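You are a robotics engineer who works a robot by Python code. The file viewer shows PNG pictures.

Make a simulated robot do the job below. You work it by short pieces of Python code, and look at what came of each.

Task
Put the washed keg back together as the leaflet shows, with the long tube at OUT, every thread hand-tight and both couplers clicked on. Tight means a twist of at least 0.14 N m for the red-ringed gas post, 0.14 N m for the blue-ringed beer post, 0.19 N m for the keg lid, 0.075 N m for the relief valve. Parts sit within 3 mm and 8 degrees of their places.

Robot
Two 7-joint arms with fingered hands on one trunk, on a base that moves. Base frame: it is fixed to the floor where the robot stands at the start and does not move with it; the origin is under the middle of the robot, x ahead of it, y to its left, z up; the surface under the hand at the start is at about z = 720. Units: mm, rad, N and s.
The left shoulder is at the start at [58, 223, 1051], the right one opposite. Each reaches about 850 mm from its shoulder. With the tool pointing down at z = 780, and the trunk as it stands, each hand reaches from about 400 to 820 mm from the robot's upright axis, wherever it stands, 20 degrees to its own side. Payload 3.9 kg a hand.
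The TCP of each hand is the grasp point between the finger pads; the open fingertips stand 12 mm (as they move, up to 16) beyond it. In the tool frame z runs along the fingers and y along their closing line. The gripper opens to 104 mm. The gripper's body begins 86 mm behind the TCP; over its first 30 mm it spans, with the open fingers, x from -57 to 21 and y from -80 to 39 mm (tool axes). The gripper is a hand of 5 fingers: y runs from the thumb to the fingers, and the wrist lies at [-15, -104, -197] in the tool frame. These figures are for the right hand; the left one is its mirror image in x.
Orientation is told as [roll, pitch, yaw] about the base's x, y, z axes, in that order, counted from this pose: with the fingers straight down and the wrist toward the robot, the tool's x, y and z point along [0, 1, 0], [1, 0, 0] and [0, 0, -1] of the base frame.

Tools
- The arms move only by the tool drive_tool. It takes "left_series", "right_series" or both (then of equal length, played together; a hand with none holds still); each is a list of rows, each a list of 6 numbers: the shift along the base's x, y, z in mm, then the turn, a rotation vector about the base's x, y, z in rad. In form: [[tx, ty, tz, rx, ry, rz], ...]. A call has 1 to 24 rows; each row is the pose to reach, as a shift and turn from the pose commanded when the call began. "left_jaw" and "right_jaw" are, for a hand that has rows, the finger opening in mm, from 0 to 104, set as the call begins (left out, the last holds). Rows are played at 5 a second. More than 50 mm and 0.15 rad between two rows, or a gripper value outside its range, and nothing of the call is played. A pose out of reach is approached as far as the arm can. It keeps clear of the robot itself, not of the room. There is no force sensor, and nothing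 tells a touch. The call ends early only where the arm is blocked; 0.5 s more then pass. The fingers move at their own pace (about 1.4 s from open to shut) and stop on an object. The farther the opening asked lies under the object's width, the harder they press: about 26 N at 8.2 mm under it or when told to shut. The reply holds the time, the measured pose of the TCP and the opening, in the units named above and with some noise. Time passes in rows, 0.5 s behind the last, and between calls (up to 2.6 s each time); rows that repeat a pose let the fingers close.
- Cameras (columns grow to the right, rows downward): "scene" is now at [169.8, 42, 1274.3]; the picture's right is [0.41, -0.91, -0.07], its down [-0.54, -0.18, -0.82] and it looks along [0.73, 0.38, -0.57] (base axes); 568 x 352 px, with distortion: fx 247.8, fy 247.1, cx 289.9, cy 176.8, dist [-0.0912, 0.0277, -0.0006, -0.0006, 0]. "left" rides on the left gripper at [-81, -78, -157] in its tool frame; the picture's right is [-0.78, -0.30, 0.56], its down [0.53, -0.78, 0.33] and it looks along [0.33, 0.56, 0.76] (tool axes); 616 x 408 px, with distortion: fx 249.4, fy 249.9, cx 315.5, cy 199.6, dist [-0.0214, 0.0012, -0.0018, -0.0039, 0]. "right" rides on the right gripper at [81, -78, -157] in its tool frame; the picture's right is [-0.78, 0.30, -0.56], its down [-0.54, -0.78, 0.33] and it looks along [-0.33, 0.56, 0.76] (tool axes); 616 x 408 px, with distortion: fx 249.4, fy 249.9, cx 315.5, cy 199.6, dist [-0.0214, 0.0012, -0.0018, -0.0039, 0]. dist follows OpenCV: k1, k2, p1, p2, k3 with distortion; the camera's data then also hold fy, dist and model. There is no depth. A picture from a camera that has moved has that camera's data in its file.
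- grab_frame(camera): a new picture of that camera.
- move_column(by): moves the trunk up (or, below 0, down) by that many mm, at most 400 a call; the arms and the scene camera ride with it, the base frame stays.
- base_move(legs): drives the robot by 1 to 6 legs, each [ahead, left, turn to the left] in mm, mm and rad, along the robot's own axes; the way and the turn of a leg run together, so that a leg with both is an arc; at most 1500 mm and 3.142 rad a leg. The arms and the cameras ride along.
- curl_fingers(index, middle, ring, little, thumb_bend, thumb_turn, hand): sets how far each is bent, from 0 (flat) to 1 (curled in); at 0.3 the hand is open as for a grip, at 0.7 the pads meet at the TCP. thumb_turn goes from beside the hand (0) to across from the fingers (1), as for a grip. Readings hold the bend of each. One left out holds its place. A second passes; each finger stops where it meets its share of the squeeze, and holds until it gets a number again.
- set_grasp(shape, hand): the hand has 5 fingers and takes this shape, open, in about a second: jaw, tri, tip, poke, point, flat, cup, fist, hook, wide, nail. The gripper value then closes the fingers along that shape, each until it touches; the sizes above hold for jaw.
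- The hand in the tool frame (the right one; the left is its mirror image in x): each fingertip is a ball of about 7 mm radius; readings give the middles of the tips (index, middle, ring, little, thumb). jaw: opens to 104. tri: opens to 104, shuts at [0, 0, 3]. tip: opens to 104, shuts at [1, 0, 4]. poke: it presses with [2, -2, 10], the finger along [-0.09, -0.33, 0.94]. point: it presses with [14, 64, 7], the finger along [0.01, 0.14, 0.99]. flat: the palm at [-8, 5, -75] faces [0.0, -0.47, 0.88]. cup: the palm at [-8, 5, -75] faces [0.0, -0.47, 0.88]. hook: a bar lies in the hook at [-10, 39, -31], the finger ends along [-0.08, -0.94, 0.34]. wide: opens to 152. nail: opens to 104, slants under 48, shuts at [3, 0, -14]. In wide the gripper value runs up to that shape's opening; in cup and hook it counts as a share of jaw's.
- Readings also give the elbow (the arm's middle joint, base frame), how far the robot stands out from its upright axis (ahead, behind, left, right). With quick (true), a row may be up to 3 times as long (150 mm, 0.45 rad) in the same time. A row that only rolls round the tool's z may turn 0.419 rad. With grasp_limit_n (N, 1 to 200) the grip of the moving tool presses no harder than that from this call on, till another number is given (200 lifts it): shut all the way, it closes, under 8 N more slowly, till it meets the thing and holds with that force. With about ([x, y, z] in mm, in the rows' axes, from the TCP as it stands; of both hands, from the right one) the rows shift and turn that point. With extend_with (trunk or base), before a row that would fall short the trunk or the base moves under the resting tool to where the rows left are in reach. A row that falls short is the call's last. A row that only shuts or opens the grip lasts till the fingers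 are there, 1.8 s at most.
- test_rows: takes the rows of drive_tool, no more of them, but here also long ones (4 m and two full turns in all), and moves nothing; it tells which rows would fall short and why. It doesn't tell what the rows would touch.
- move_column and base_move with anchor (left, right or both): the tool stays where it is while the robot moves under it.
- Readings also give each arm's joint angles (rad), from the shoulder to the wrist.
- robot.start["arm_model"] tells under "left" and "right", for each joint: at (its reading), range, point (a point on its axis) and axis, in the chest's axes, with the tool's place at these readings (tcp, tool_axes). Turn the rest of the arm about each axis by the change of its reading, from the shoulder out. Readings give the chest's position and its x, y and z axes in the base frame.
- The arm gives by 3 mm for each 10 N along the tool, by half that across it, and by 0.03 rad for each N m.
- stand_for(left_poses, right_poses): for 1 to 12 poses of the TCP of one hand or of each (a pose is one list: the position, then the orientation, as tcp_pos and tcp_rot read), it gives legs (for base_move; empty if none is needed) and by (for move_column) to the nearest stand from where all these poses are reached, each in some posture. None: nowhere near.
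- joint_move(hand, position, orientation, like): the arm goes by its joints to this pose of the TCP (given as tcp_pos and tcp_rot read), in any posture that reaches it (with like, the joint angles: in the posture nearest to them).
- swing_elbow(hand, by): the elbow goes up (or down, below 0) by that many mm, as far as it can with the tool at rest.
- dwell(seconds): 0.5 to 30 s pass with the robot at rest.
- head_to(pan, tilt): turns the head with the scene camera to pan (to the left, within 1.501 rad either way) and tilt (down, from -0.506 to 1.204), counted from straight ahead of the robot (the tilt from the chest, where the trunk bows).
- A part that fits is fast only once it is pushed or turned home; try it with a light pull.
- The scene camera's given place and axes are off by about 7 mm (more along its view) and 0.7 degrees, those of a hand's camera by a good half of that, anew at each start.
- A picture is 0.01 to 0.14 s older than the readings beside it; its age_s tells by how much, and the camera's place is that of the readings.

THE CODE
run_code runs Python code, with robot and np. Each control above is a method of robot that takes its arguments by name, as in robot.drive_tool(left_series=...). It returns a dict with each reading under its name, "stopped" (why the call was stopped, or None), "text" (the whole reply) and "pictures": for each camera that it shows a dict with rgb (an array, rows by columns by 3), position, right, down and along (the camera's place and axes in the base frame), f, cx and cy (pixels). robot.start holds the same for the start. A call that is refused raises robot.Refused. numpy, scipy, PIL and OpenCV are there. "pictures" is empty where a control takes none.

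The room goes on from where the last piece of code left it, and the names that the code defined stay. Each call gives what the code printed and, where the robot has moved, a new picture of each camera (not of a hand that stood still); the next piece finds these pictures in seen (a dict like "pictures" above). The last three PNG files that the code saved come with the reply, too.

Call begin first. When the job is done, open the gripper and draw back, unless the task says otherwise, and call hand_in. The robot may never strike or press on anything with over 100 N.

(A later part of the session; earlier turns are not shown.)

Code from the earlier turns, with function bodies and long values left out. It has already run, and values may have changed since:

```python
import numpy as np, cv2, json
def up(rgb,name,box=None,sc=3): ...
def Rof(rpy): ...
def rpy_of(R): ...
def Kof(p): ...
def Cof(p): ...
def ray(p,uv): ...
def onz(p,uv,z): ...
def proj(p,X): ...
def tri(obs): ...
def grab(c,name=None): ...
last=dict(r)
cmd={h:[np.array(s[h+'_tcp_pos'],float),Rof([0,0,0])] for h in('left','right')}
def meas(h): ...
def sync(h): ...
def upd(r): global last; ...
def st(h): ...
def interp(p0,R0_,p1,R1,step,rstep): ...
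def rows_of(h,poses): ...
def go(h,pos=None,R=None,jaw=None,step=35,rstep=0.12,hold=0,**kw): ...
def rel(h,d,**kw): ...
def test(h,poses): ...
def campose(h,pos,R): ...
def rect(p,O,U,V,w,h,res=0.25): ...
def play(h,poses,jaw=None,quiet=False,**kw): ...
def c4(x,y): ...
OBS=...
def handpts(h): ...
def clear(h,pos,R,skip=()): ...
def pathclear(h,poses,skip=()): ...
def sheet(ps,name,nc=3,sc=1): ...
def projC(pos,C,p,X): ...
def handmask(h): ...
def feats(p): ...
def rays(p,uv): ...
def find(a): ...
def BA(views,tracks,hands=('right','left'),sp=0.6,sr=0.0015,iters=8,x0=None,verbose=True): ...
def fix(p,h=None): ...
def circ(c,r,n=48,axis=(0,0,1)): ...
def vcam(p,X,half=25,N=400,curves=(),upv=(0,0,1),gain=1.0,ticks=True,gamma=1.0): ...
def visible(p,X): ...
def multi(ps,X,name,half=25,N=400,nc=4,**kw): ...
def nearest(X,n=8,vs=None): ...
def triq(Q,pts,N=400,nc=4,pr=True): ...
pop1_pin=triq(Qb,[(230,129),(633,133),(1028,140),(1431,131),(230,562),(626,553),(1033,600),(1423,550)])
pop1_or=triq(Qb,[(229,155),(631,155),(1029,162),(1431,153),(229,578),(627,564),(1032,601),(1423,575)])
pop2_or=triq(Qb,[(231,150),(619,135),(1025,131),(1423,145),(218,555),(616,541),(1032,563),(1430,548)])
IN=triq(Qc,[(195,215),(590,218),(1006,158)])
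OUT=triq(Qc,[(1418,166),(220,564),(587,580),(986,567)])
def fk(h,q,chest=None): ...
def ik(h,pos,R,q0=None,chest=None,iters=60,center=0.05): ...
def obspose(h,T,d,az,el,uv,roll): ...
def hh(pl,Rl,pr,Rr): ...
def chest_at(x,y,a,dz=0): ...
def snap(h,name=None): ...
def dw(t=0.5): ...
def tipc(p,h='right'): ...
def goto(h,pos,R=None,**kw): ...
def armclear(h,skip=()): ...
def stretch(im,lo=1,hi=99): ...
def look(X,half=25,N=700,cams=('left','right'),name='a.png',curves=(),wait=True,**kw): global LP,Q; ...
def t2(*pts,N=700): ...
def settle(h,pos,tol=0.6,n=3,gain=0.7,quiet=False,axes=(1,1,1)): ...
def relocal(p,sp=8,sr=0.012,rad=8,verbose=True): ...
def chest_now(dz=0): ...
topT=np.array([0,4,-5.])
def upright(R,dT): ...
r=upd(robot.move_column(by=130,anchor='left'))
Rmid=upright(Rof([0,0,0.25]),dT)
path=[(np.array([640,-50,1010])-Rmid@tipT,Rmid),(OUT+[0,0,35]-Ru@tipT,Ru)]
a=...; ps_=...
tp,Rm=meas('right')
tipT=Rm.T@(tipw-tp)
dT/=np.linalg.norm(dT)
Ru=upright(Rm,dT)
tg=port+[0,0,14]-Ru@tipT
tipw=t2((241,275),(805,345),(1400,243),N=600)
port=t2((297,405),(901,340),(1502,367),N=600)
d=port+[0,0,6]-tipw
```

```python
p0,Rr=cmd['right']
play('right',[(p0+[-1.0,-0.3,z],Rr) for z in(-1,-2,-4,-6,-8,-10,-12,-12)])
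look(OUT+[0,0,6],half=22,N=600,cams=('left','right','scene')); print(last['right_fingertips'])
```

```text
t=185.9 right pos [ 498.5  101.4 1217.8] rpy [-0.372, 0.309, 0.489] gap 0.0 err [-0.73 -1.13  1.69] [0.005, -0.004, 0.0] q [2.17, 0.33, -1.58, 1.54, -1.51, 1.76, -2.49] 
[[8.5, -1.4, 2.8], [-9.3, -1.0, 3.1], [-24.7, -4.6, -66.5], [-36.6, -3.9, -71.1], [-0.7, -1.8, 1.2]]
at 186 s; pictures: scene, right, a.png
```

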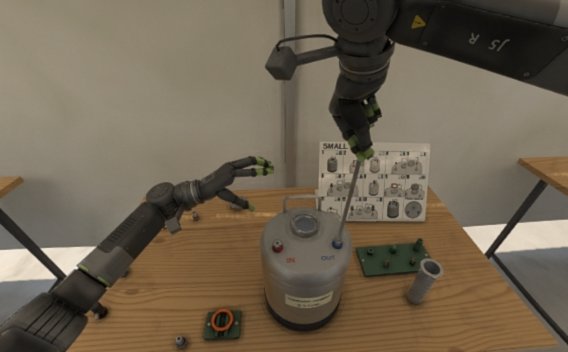

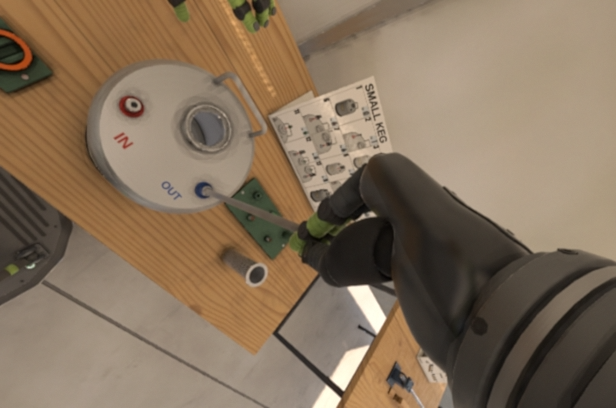

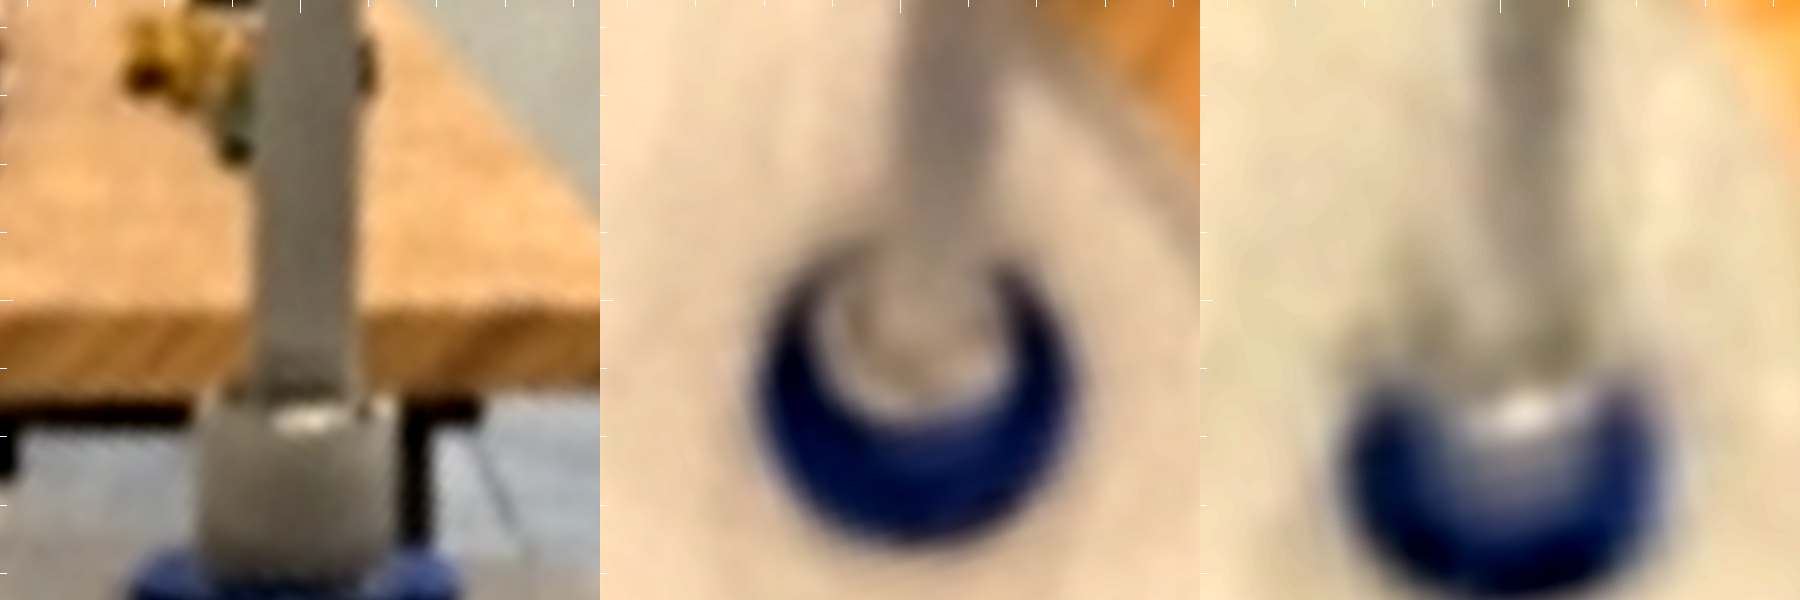

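```python
tp,Rm=meas('right'); top=tp+Rm@topT; ax=OUT-top; Lrem=np.linalg.norm(ax); ax/=Lrem; print(top,ax,Lrem)
rel('right',ax*8,step=2,hold=1)
if abs((meas('right')[0]-cmd['right'][0])[2])<3.5: rel('right',ax*14,step=3,hold=1)
dw(); LP=[snap(c) for c in('left','scene')]
Q=multi(LP,OUT+[0,0,110],'a.png',half=140,N=800,nc=2,curves=[np.array([OUT,OUT+[0,0,230]])]); print(last['right_fingertips'])
```

```text
[ 502.16  105.46 1221.02] [ 0.02  0.05 -1.  ] 231.4466397973708
t=187.5 right pos [ 498.   102.4 1209. ] rpy [-0.374, 0.311, 0.489] gap 0.0 err [-1.4  -0.55  0.88] [0.003, -0.003, 0.001] q [2.16, 0.33, -1.58, 1.56, -1.52, 1.74, -2.48] 
t=189.0 right pos [ 499.8  103.3 1194.4] rpy [-0.375, 0.312, 0.489] gap 0.0 err [ 0.1  -0.39  0.26] [0.002, -0.003, 0.001] q [2.15, 0.34, -1.61, 1.58, -1.52, 1.71, -2.46] 
[[8.5, -1.4, 2.8], [-9.3, -1.0, 3.1], [-24.7, -4.6, -66.5], [-36.6, -3.9, -71.1], [-0.7, -1.8, 1.2]]
at 189 s; pictures: scene, right, a.png
```

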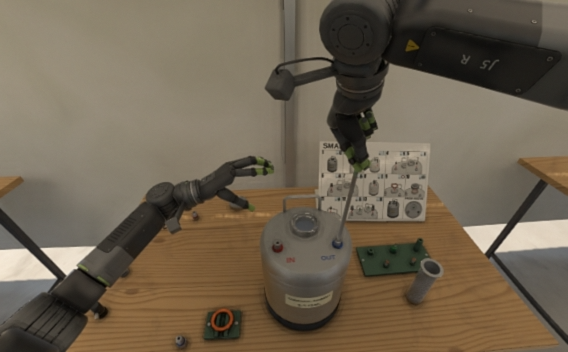

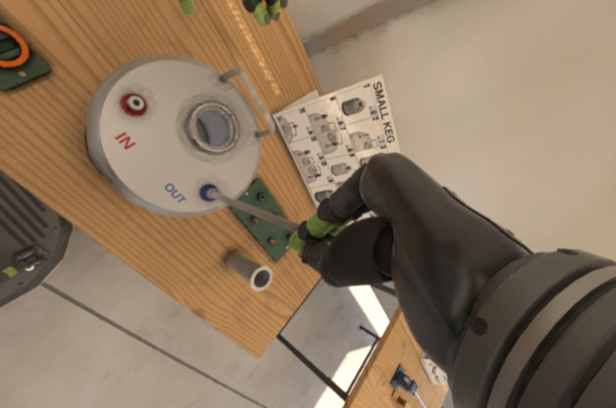

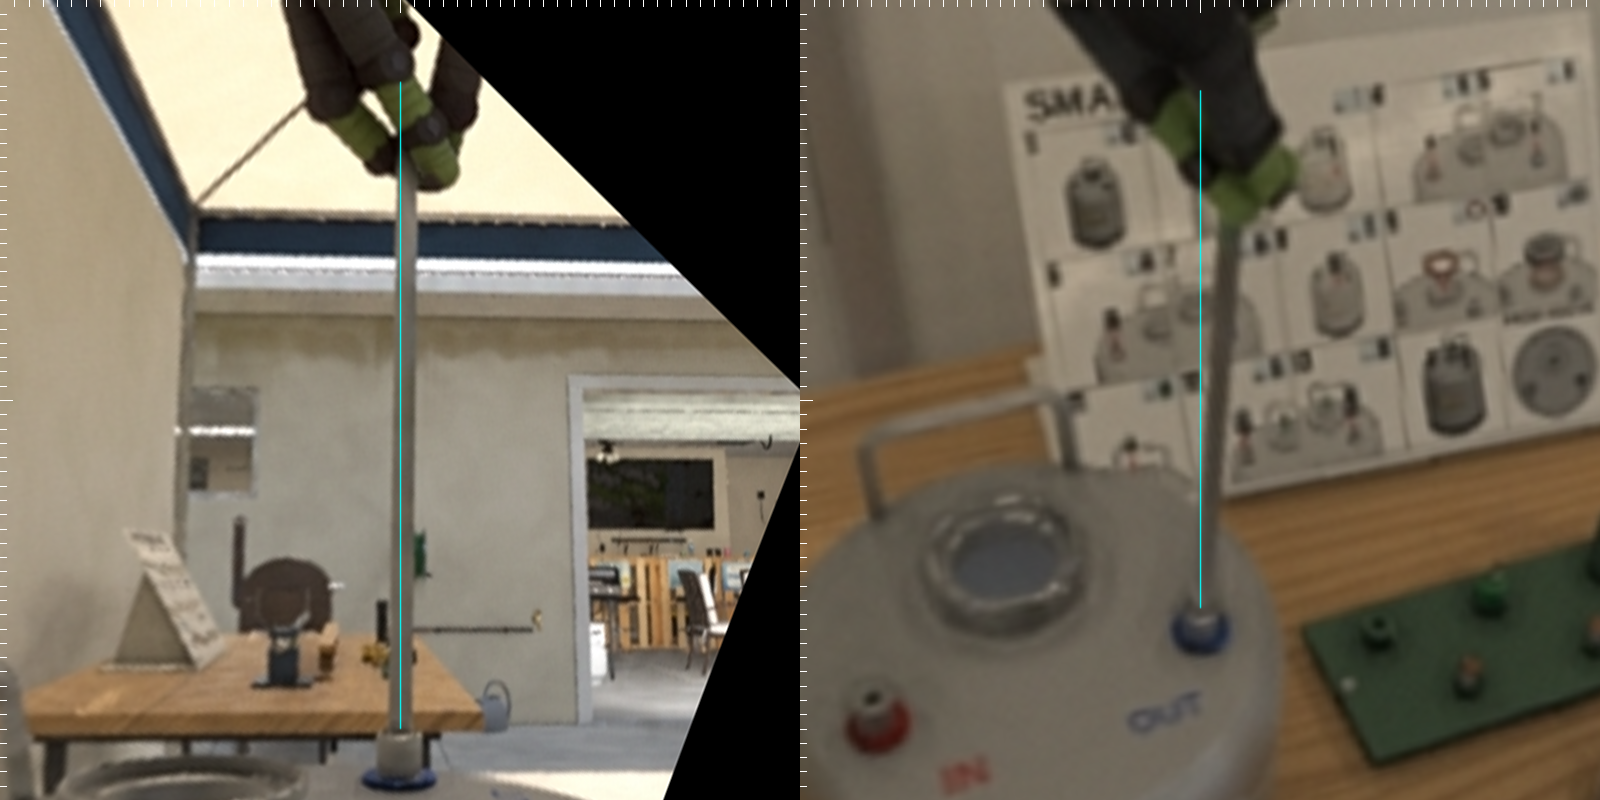

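```python
tp,Rm=meas('right'); off=Rm@topT
goto('right',OUT+[0,0,150]-off,step=8,hold=1)
goto('right',OUT+[0,0,45]-off,step=12,hold=1)
look(OUT+[0,0,25],half=40,N=600,cams=('left','right','scene'),curves=[np.array([OUT,OUT+[0,0,50]])]); print(last['right_fingertips'])
```

```text
t=191.5 right pos [ 502.6  113.9 1137.1] rpy [-0.375, 0.312, 0.489] gap 0.0 err [-0.66  0.09  0.61] [0.002, -0.003, 0.001] q [2.06, 0.33, -1.66, 1.65, -1.6, 1.64, -2.38] 
t=194.0 right pos [ 503.2  113.6 1031.2] rpy [-0.375, 0.312, 0.489] gap 0.0 err [-0.82  0.06  0.06] [0.002, -0.003, 0.001] q [1.9, 0.34, -1.77, 1.76, -1.77, 1.51, -2.24] 
[[8.8, 0.3, 3.9], [-9.3, -1.0, 3.1], [-25.3, -5.8, -60.7], [-36.1, -7.0, -66.7], [-0.9, -2.0, 2.7]]
at 195 s; pictures: scene, right, a.png
```

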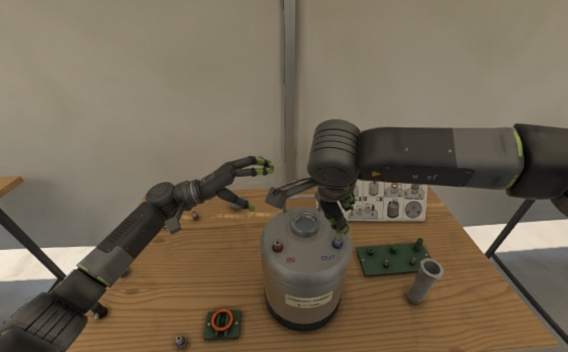

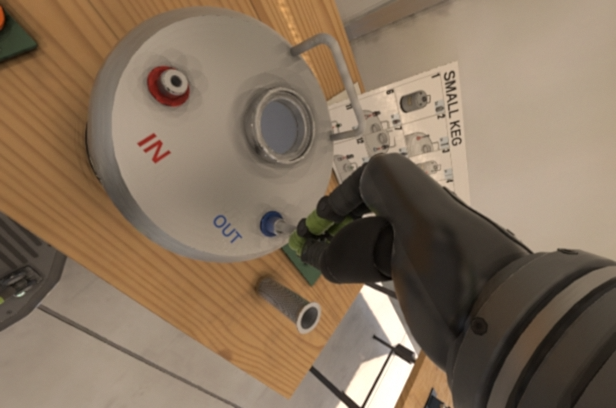

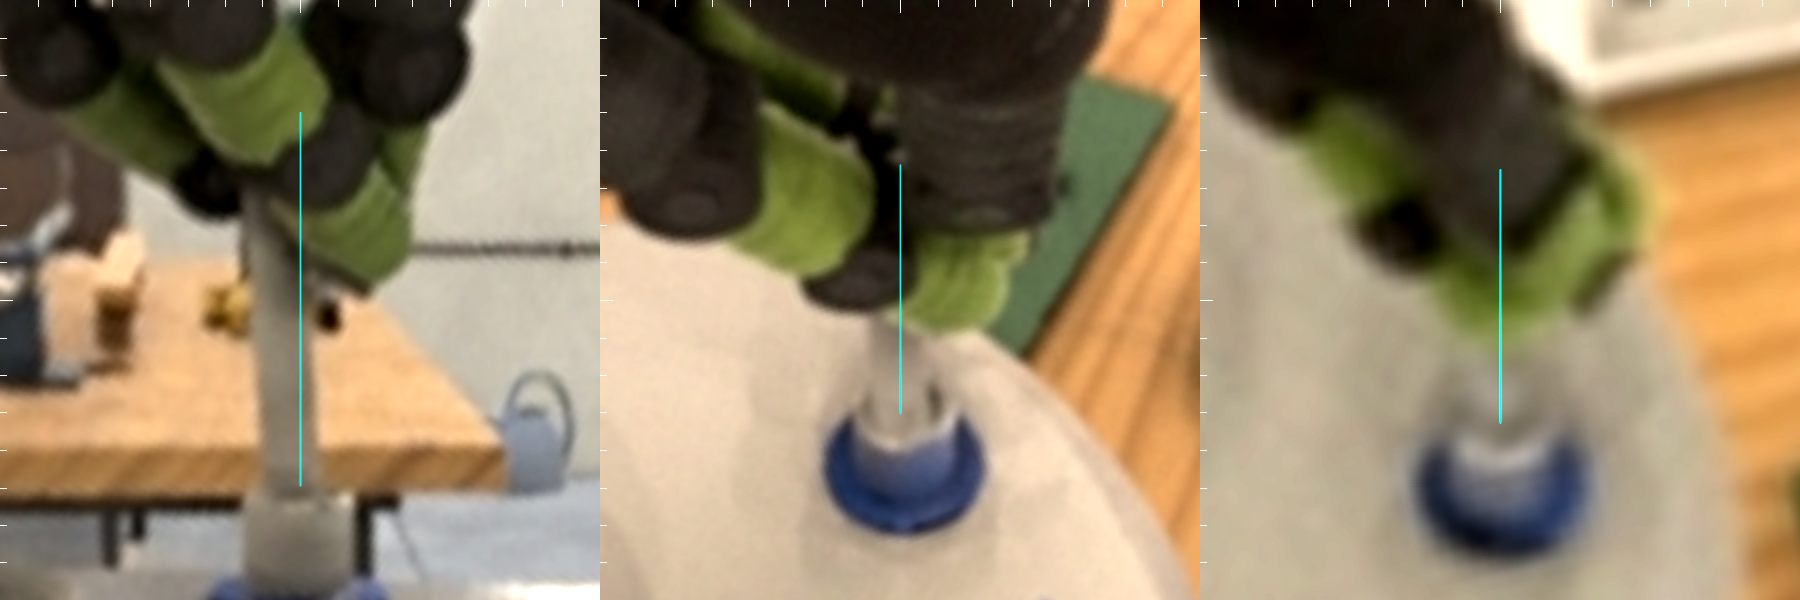

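```python
rel('right',[-3.5,-1,-4],step=3)
rel('right',[0,0,-16],step=4,hold=1)
look(OUT+[0,0,15],half=35,N=600,cams=('left','right'),name='a.png')
go('right',jaw=10,hold=4)
look(OUT+[0,0,15],half=35,N=600,cams=('left','right'),name='b.png'); print(last['right_fingertips'])
```

```text
t=195.5 right pos [ 499.9  113.4 1029. ] rpy [-0.375, 0.312, 0.489] gap 0.0 err [-0.62  0.86  1.86] [0.002, -0.003, 0.001] q [1.9, 0.34, -1.78, 1.77, -1.77, 1.51, -2.23] 
t=196.9 right pos [ 500.5  111.9 1011.2] rpy [-0.375, 0.312, 0.489] gap 0.0 err [-0.02 -0.64  0.06] [0.002, -0.003, 0.001] q [1.87, 0.34, -1.79, 1.78, -1.8, 1.49, -2.21] 
t=200.0 right pos [ 494.5  112.4 1012.8] rpy [-0.369, 0.315, 0.494] gap 8.4 err [-6.02 -0.14  1.66] [0.005, 0.003, 0.004] q [1.87, 0.34, -1.79, 1.79, -1.8, 1.49, -2.21] 
[[8.6, 12.4, 4.7], [-7.8, 12.5, 4.0], [-24.7, -6.4, -55.7], [-36.1, -8.2, -62.5], [0.3, -13.3, 2.7]]
at 201 s; pictures: scene, right, a.png, b.png
```

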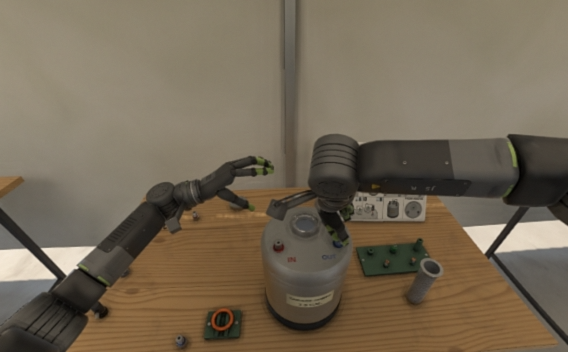

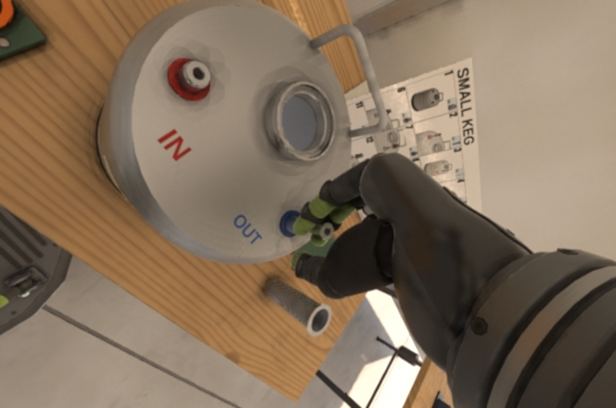

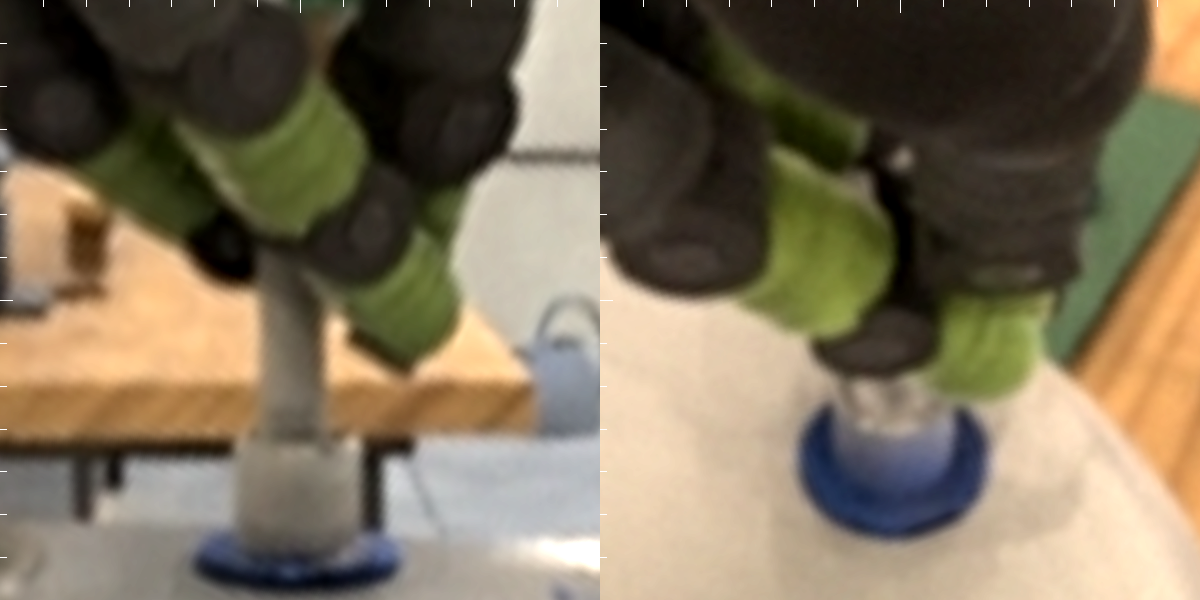

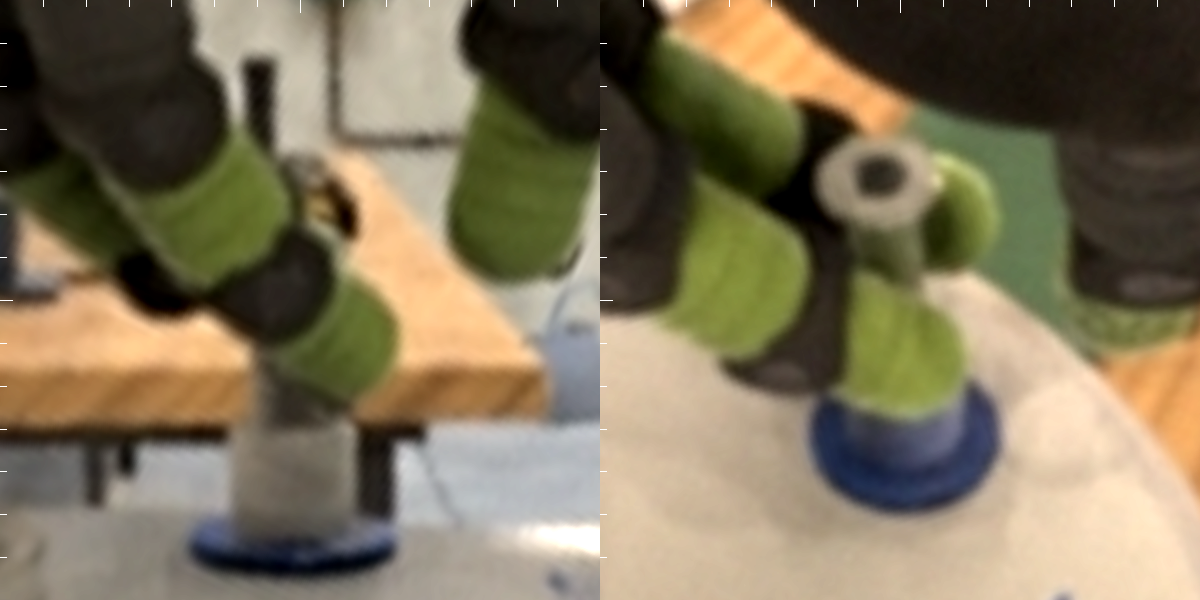

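```python
rel('right',[-5.5,0,1],step=3,hold=1); print(last['right_bend'])
look(OUT+[0,0,15],half=35,N=600,cams=('left','right'),name='a.png',curves=[circ(OUT-[0,0,13.8],12,24)])
r=upd(robot.curl_fingers(index=0.58,hand='right')); st('right'); print(last['right_fingertips'],last['right_bend'])
look(OUT+[0,0,15],half=35,N=600,cams=('left','right'),name='b.png',curves=[circ(OUT-[0,0,13.8],12,24)])
```

```text
t=201.7 right pos [ 491.9  112.6 1012.2] rpy [-0.368, 0.315, 0.492] gap 9.8 err [-3.12  0.06  0.06] [0.006, 0.003, 0.002] q [1.87, 0.34, -1.79, 1.8, -1.8, 1.5, -2.19] 
[0.64, 0.65, 0.95, 0.96, 0.66, 1.0]
t=203.8 right pos [ 495.   113.4 1012.3] rpy [-0.371, 0.313, 0.489] gap 12.6 err [-0.02  0.86  0.16] [0.004, -0.0, -0.0] q [1.87, 0.34, -1.79, 1.8, -1.8, 1.5, -2.19] 
[[8.4, 14.6, 2.9], [-9.3, 12.1, 4.5], [-24.7, -6.4, -55.7], [-36.1, -8.2, -62.5], [0.3, -13.3, 2.7]] [0.65, 0.66, 0.95, 0.96, 0.66, 1.0]
at 204 s; pictures: scene, right, a.png, b.png
```

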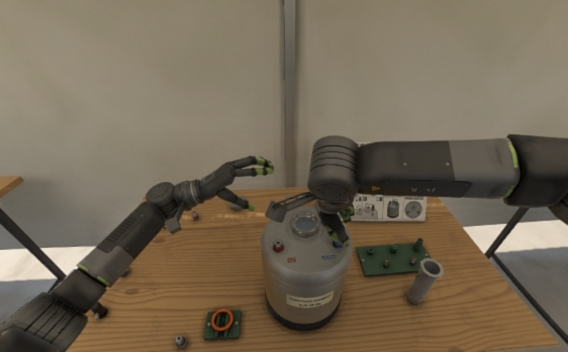

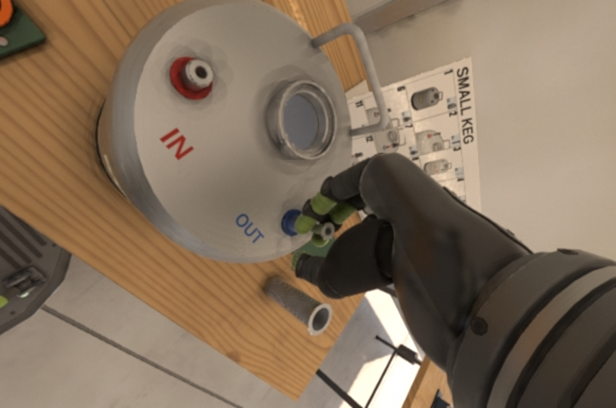

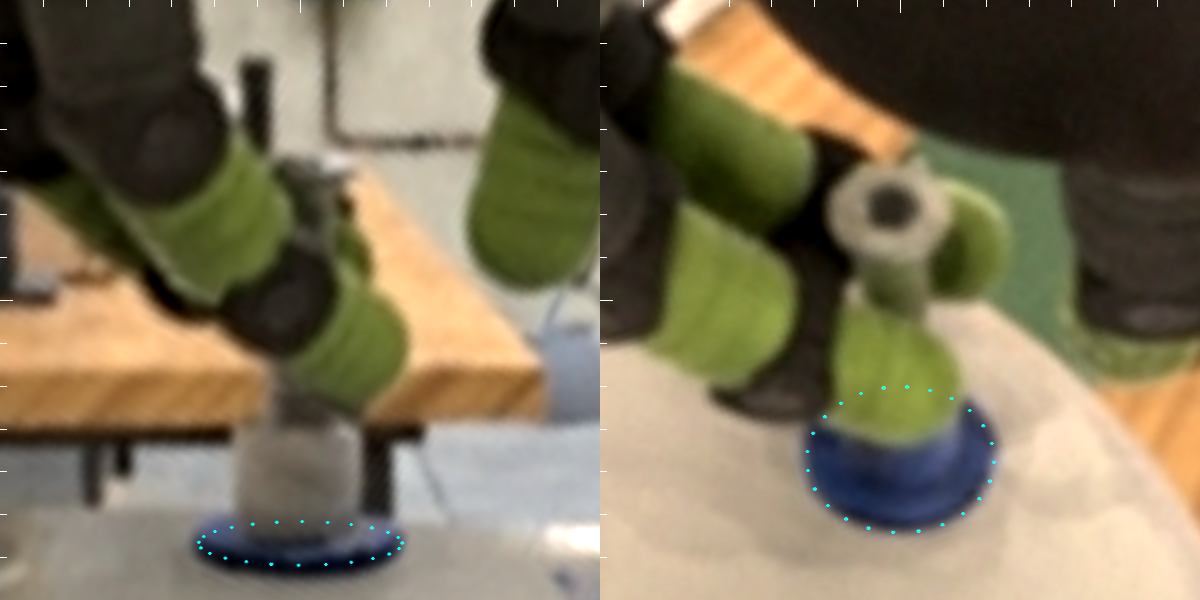

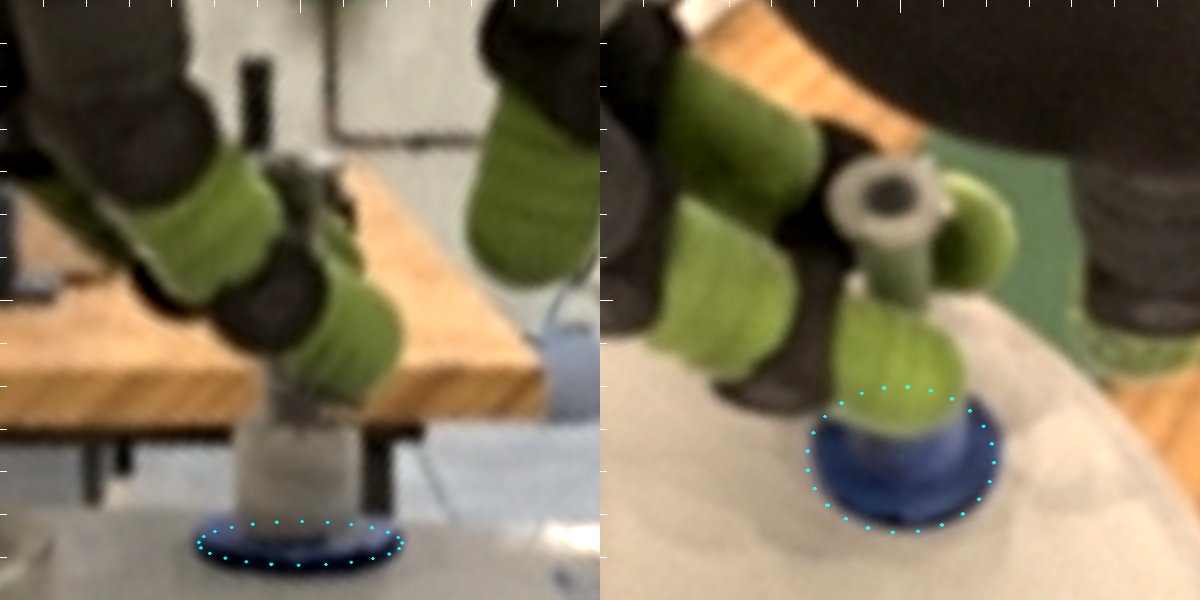

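```python
rel('right',[0,0,7],step=2,hold=2); print(last['right_fingertips'],last['right_bend'])
look(OUT+[0,0,15],half=35,N=600,cams=('left','right'),name='a.png',curves=[circ(OUT-[0,0,13.8],12,24)])
```

```text
t=205.8 right pos [ 494.6  110.6 1019.3] rpy [-0.374, 0.316, 0.491] gap 16.1 err [-0.42 -1.94  0.16] [0.001, 0.001, 0.003] q [1.88, 0.35, -1.78, 1.8, -1.79, 1.51, -2.2] 
[[10.0, 17.0, 3.5], [-10.5, 15.5, 4.7], [-24.7, -6.4, -55.7], [-36.1, -8.2, -62.5], [0.3, -13.3, 2.7]] [0.63, 0.63, 0.95, 0.96, 0.66, 1.0]
at 206 s; pictures: scene, right, a.png
```

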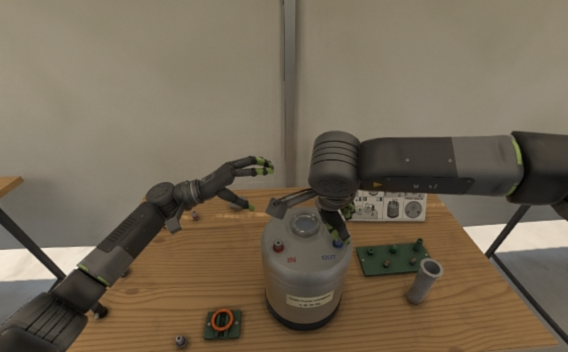

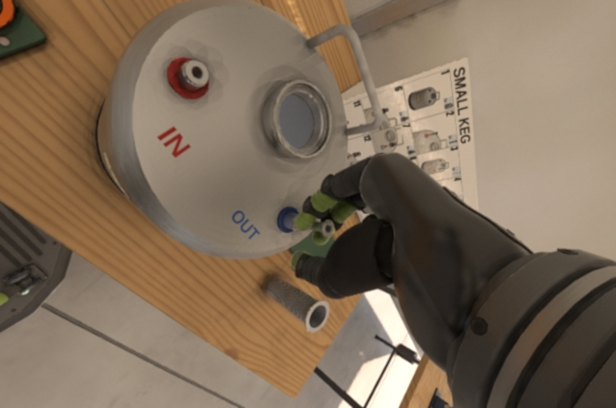

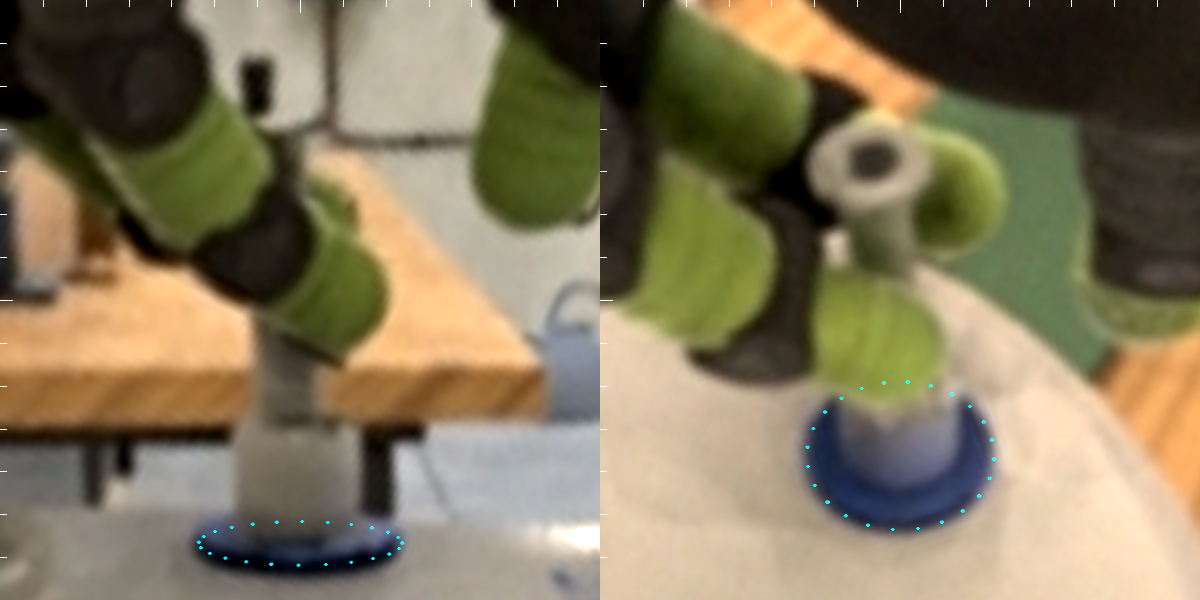

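```python
ims=[]
for g in(26,36):
    go('right',jaw=g,hold=3); print(last['right_fingertips'])
    dw(); ims+= [stretch(vcam(snap(c),OUT+[0,0,15],35,500,curves=[circ(OUT-[0,0,13.8],12,24)])[0]) for c in('left','right')]
    if np.linalg.norm(meas('right')[0]-cmd['right'][0])>5: break
sheet(ims,'a.png',2)
```

```text
t=208.5 right pos [ 491.5  112.2 1020.4] rpy [-0.369, 0.318, 0.494] gap 27.7 err [-3.52 -0.34  1.26] [0.004, 0.005, 0.004] q [1.88, 0.35, -1.78, 1.8, -1.78, 1.51, -2.21] 
[[9.5, 20.3, 3.4], [-9.5, 22.1, 5.6], [-24.7, -6.4, -55.7], [-36.1, -8.2, -62.5], [0.8, -21.6, 3.4]]
t=210.2 right pos [ 494.9  110.4 1018.5] rpy [-0.374, 0.311, 0.488] gap 36.5 err [-0.12 -2.14 -0.64] [0.003, -0.003, -0.0] q [1.89, 0.35, -1.78, 1.8, -1.79, 1.51, -2.2] 
[[8.2, 25.0, 4.0], [-9.1, 25.5, 3.2], [-24.7, -6.4, -55.7], [-36.1, -8.2, -62.5], [-0.7, -26.1, 2.3]]
at 212 s; pictures: scene, right, a.png
```

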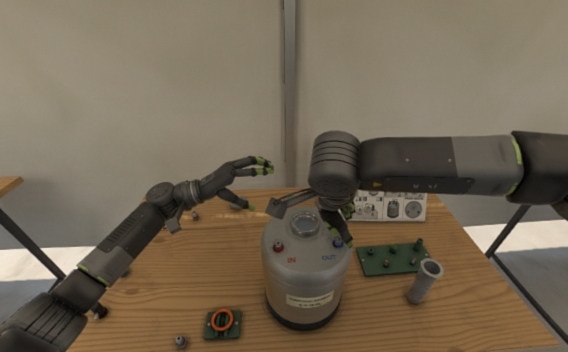

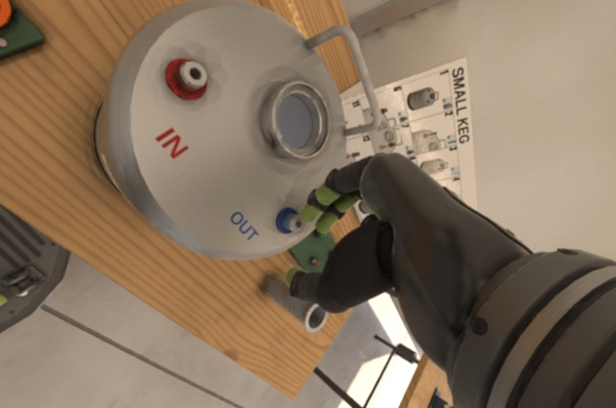

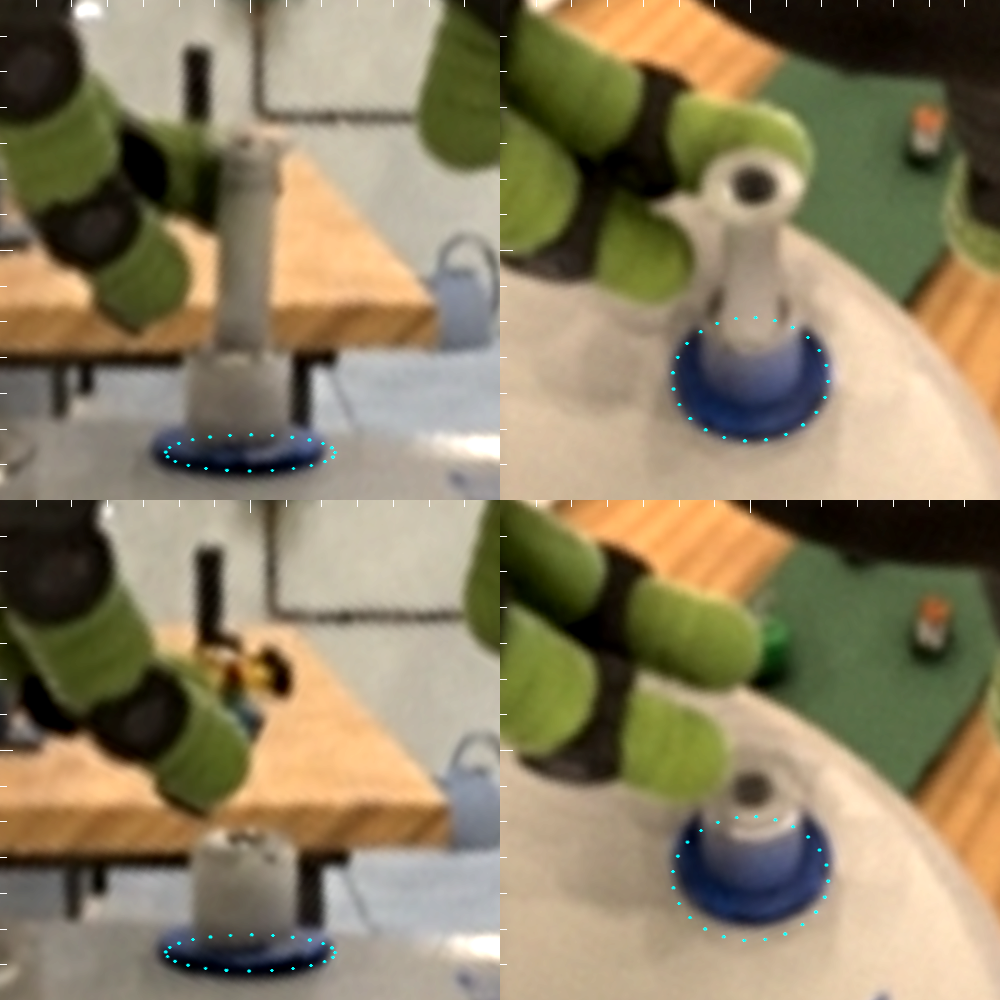

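```python
rel('right',[-3,-3,60],step=12)
go('right',[500,70,1100],[0,0,0.3],hold=2); dw()
pl=snap('left');pr=snap('right')
o=[vcam(p,X,20,400,curves=[circ(X-[0,0,13.8],12,24),X[None]]) for X in(IN,OUT) for p in(pl,pr)]
sheet([stretch(a) for a,b in o],'a.png',4)
del OBS['long'],OBS['short']; OBS['sock']=(753,-157,11,782); OBS['sock2']=(698,0,11,748)
T=np.array([675,-90,745.])
for d in(200,250):
 for az in(2.2,2.6,3.0,-2.0,-1.6):
  for el in(0.35,):
   for uv in((120,200),(200,200),(220,100)):
    for roll in(-0.6,-0.3,0,0.3):
        pos,R=obspose('right',T,d,az,el,uv,roll);c=clear('right',pos,R)
        if c[0]<15: continue
        q,e,mg,eb=ik('right',pos,R,iters=40)
        if e<3: print(d,az,el,uv,roll,pos,rpy_of(R),c,q,round(mg,2),eb)
```

```text
t=215.8 right pos [ 491.1  107.8 1078.5] rpy [-0.374, 0.309, 0.488] gap 36.5 err [-0.92 -1.74 -0.64] [0.004, -0.005, -0.0] q [2.0, 0.36, -1.73, 1.78, -1.67, 1.57, -2.26] 
t=217.5 right pos [ 498.5   70.7 1100.2] rpy [0.001, 0.0, 0.303] gap 36.5 err [-1.5  0.7  0.2] [0.001, 0.0, 0.003] q [1.97, 0.73, -1.64, 2.08, -1.85, 1.36, -1.9]
at 218 s; pictures: scene, right, a.png
```

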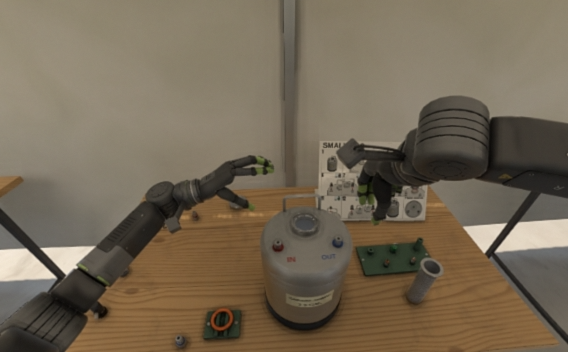

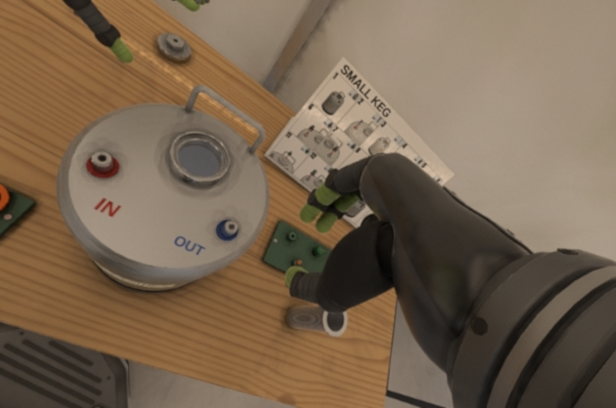

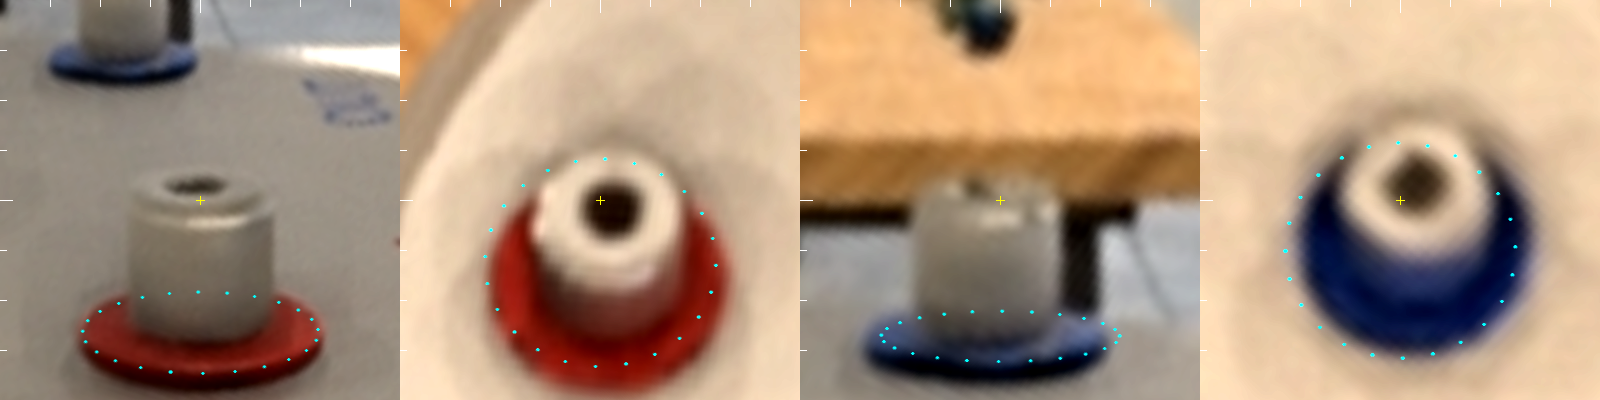

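```python
path=[([620,-50,1080],[0,0,0.3]),([658,-52,900],[0,0,0.3]),([658,-52,790],[0,0,0.3])]
go('right',[620,-60,1130],[0,0,0.3])
r=upd(robot.move_column(by=-110,anchor='left')); print(r['stopped'],last['trunk travel left (down, up)']); sync('left');sync('right');st('left');st('right')
path=[([660,-52,900],[0,0,0.3]),([670,-70,800],[0,-0.45,0.3]),([660,-60,790],[0,-0.1,0.7]),([658,-52,785],[0,0,0.3])]
print(pathclear('right',path)); test('right',path)
```

```text
t=220.4 right pos [ 621.7  -61.  1130.3] rpy [0.0, 0.0, 0.303] gap 36.5 err [ 1.7 -1.   0.3] [0.0, 0.0, 0.003] q [1.95, 0.92, -1.62, 1.66, -1.71, 1.24, -2.52] 
None [-197.0, 194.0]
t=222.8 left pos [ 575.2  317.7 1038.8] rpy [-0.155, -1.099, -0.933] gap 103.4 err [0. 0. 0.] [0.0, 0.0, 0.0] q [0.98, 0.83, -0.6, 1.62, 2.51, -0.73, -1.14] 
t=222.8 right pos [ 619.   -60.4 1022.8] rpy [0.0, -0.001, 0.303] gap 36.5 err [0. 0. 0.] [0.0, 0.0, 0.0] q [1.76, 0.95, -1.17, 1.79, -1.85, 1.49, -2.5] 
[(37.3, 'filter'), (-17.3, 'filter'), (-15.3, 'filter'), (10.1, 'valve')]
every row is in reach
right fingertips at the last pose, as now bent (base frame): [[680.0, -36.0, 779.0], [685.0, -53.0, 779.0], [659.0, -78.0, 838.0], [661.0, -89.0, 845.0], [634.0, -60.0, 780.0]]
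at 223 s; pictures: scene, right
```

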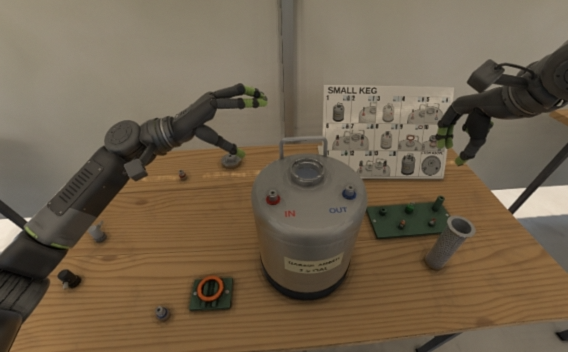

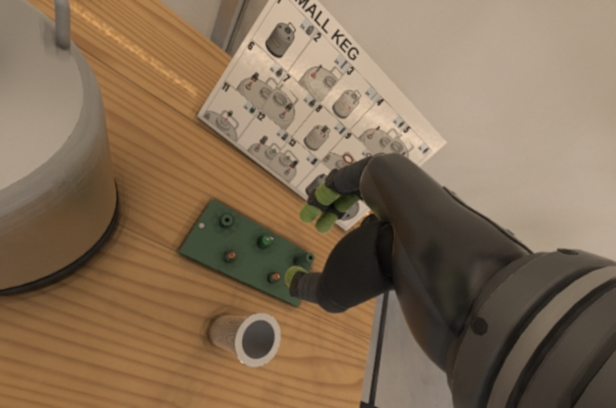

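```python
dw();pr=snap('right')
Qf=multi([pr]+nearest([574,-131,870],7),[574,-131,870],'a.png',half=40,curves=[circ([574,-131,872],26,36)])
for nm,X in(('pop1',pop1_or),('pop2',pop2_or)):
  for pit in(0,0.15):
    print(nm,pit,[(y,clear('right',X+[0,0,2],[0,pit,y],skip=('pop1','pop2','valve','sock','sock2'))) for y in(-0.3,0,0.2,0.4,0.6,0.8)])
```

```text
pop1 0 [(-0.3, (19.1, 'filter')), (0, (10.3, 'filter')), (0.2, (6.7, 'filter')), (0.4, (3.5, 'filter')), (0.6, (3.0, 'filter')), (0.8, (5.3, 'filter'))]
pop1 0.15 [(-0.3, (13.3, 'table')), (0, (13.3, 'table')), (0.2, (13.3, 'table')), (0.4, (13.3, 'table')), (0.6, (13.3, 'table')), (0.8, (13.3, 'table'))]
pop2 0 [(-0.3, (1.2, 'filter')), (0, (3.3, 'filter')), (0.2, (8.5, 'filter')), (0.4, (7.6, 'filter')), (0.6, (5.1, 'filter')), (0.8, (5.1, 'filter'))]
pop2 0.15 [(-0.3, (12.4, 'table')), (0, (12.4, 'table')), (0.2, (12.4, 'table')), (0.4, (12.4, 'table')), (0.6, (12.4, 'table')), (0.8, (12.4, 'table'))]
at 223 s; pictures: scene, a.png
```

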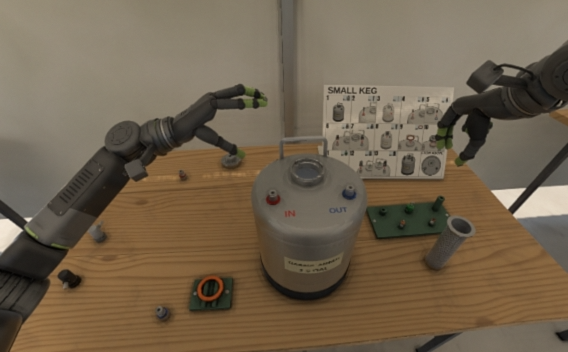

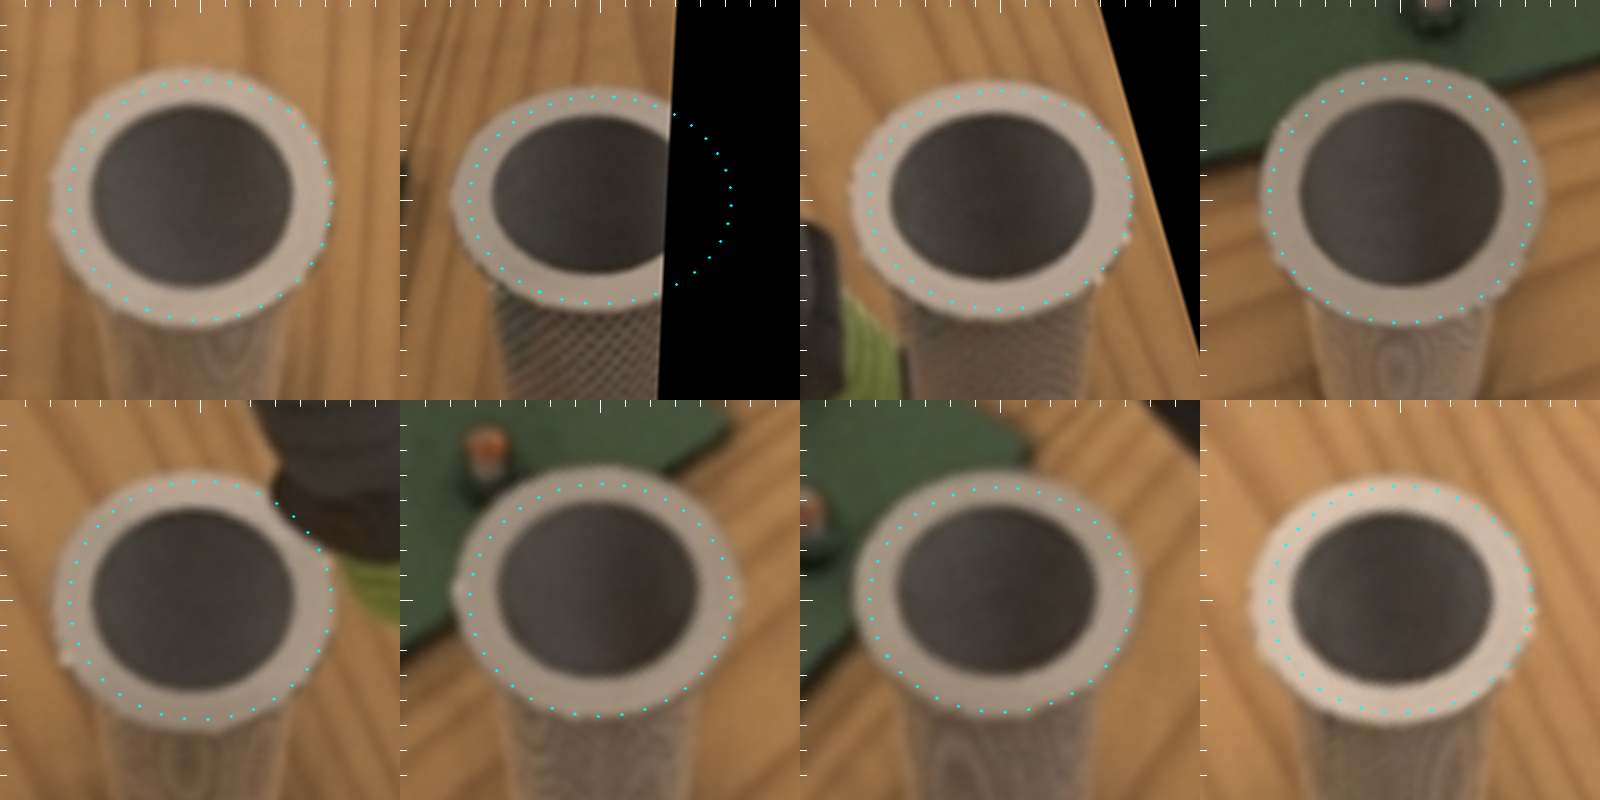

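```python
OBS['filter']=(576,-130.5,28.5,873)
Rg=Rof([0,0.03,-0.3])
path=[([655,-50,950],Rg),(pop1_or+[-2,0,36],Rg)]
print(pathclear('right',path,skip=('pop1',))); test('right',path+[(pop1_or,Rg)])
for p_,R_ in path: go('right',p_,R_,jaw=26,hold=1); print(armclear('right'))
dw(); pa=snap('right')
Q=multi([pa],pop1_or-[0,0,8],'a.png',half=25,N=800,gamma=0.7,curves=[circ(pop1_or,5.7,24),pop1_pin[None]])
```

```text
[(91.6, 'keg'), (10.1, 'valve')]
every row is in reach
right fingertips at the last pose, as now bent (base frame): [[687.0, -49.0, 747.0], [682.0, -67.0, 747.0], [648.0, -73.0, 807.0], [644.0, -83.0, 814.0], [636.0, -43.0, 750.0]]
t=225.1 right pos [655.7 -50.4 948.7] rpy [-0.001, 0.027, -0.304] gap 27.3 err [ 0.7 -0.4 -1.3] [-0.002, -0.003, -0.004] q [1.69, 0.78, -1.31, 1.7, -2.16, 1.66, -1.87] 
(133, 'keg')
t=226.7 right pos [660.  -50.7 788.5] rpy [-0.001, 0.027, -0.304] gap 27.3 err [ 1.39 -0.24 -1.6 ] [-0.002, -0.003, -0.004] q [1.42, 0.78, -1.43, 1.68, -2.39, 1.4, -1.74] 
(62, 'keg')
at 227 s; pictures: scene, right, a.png
```

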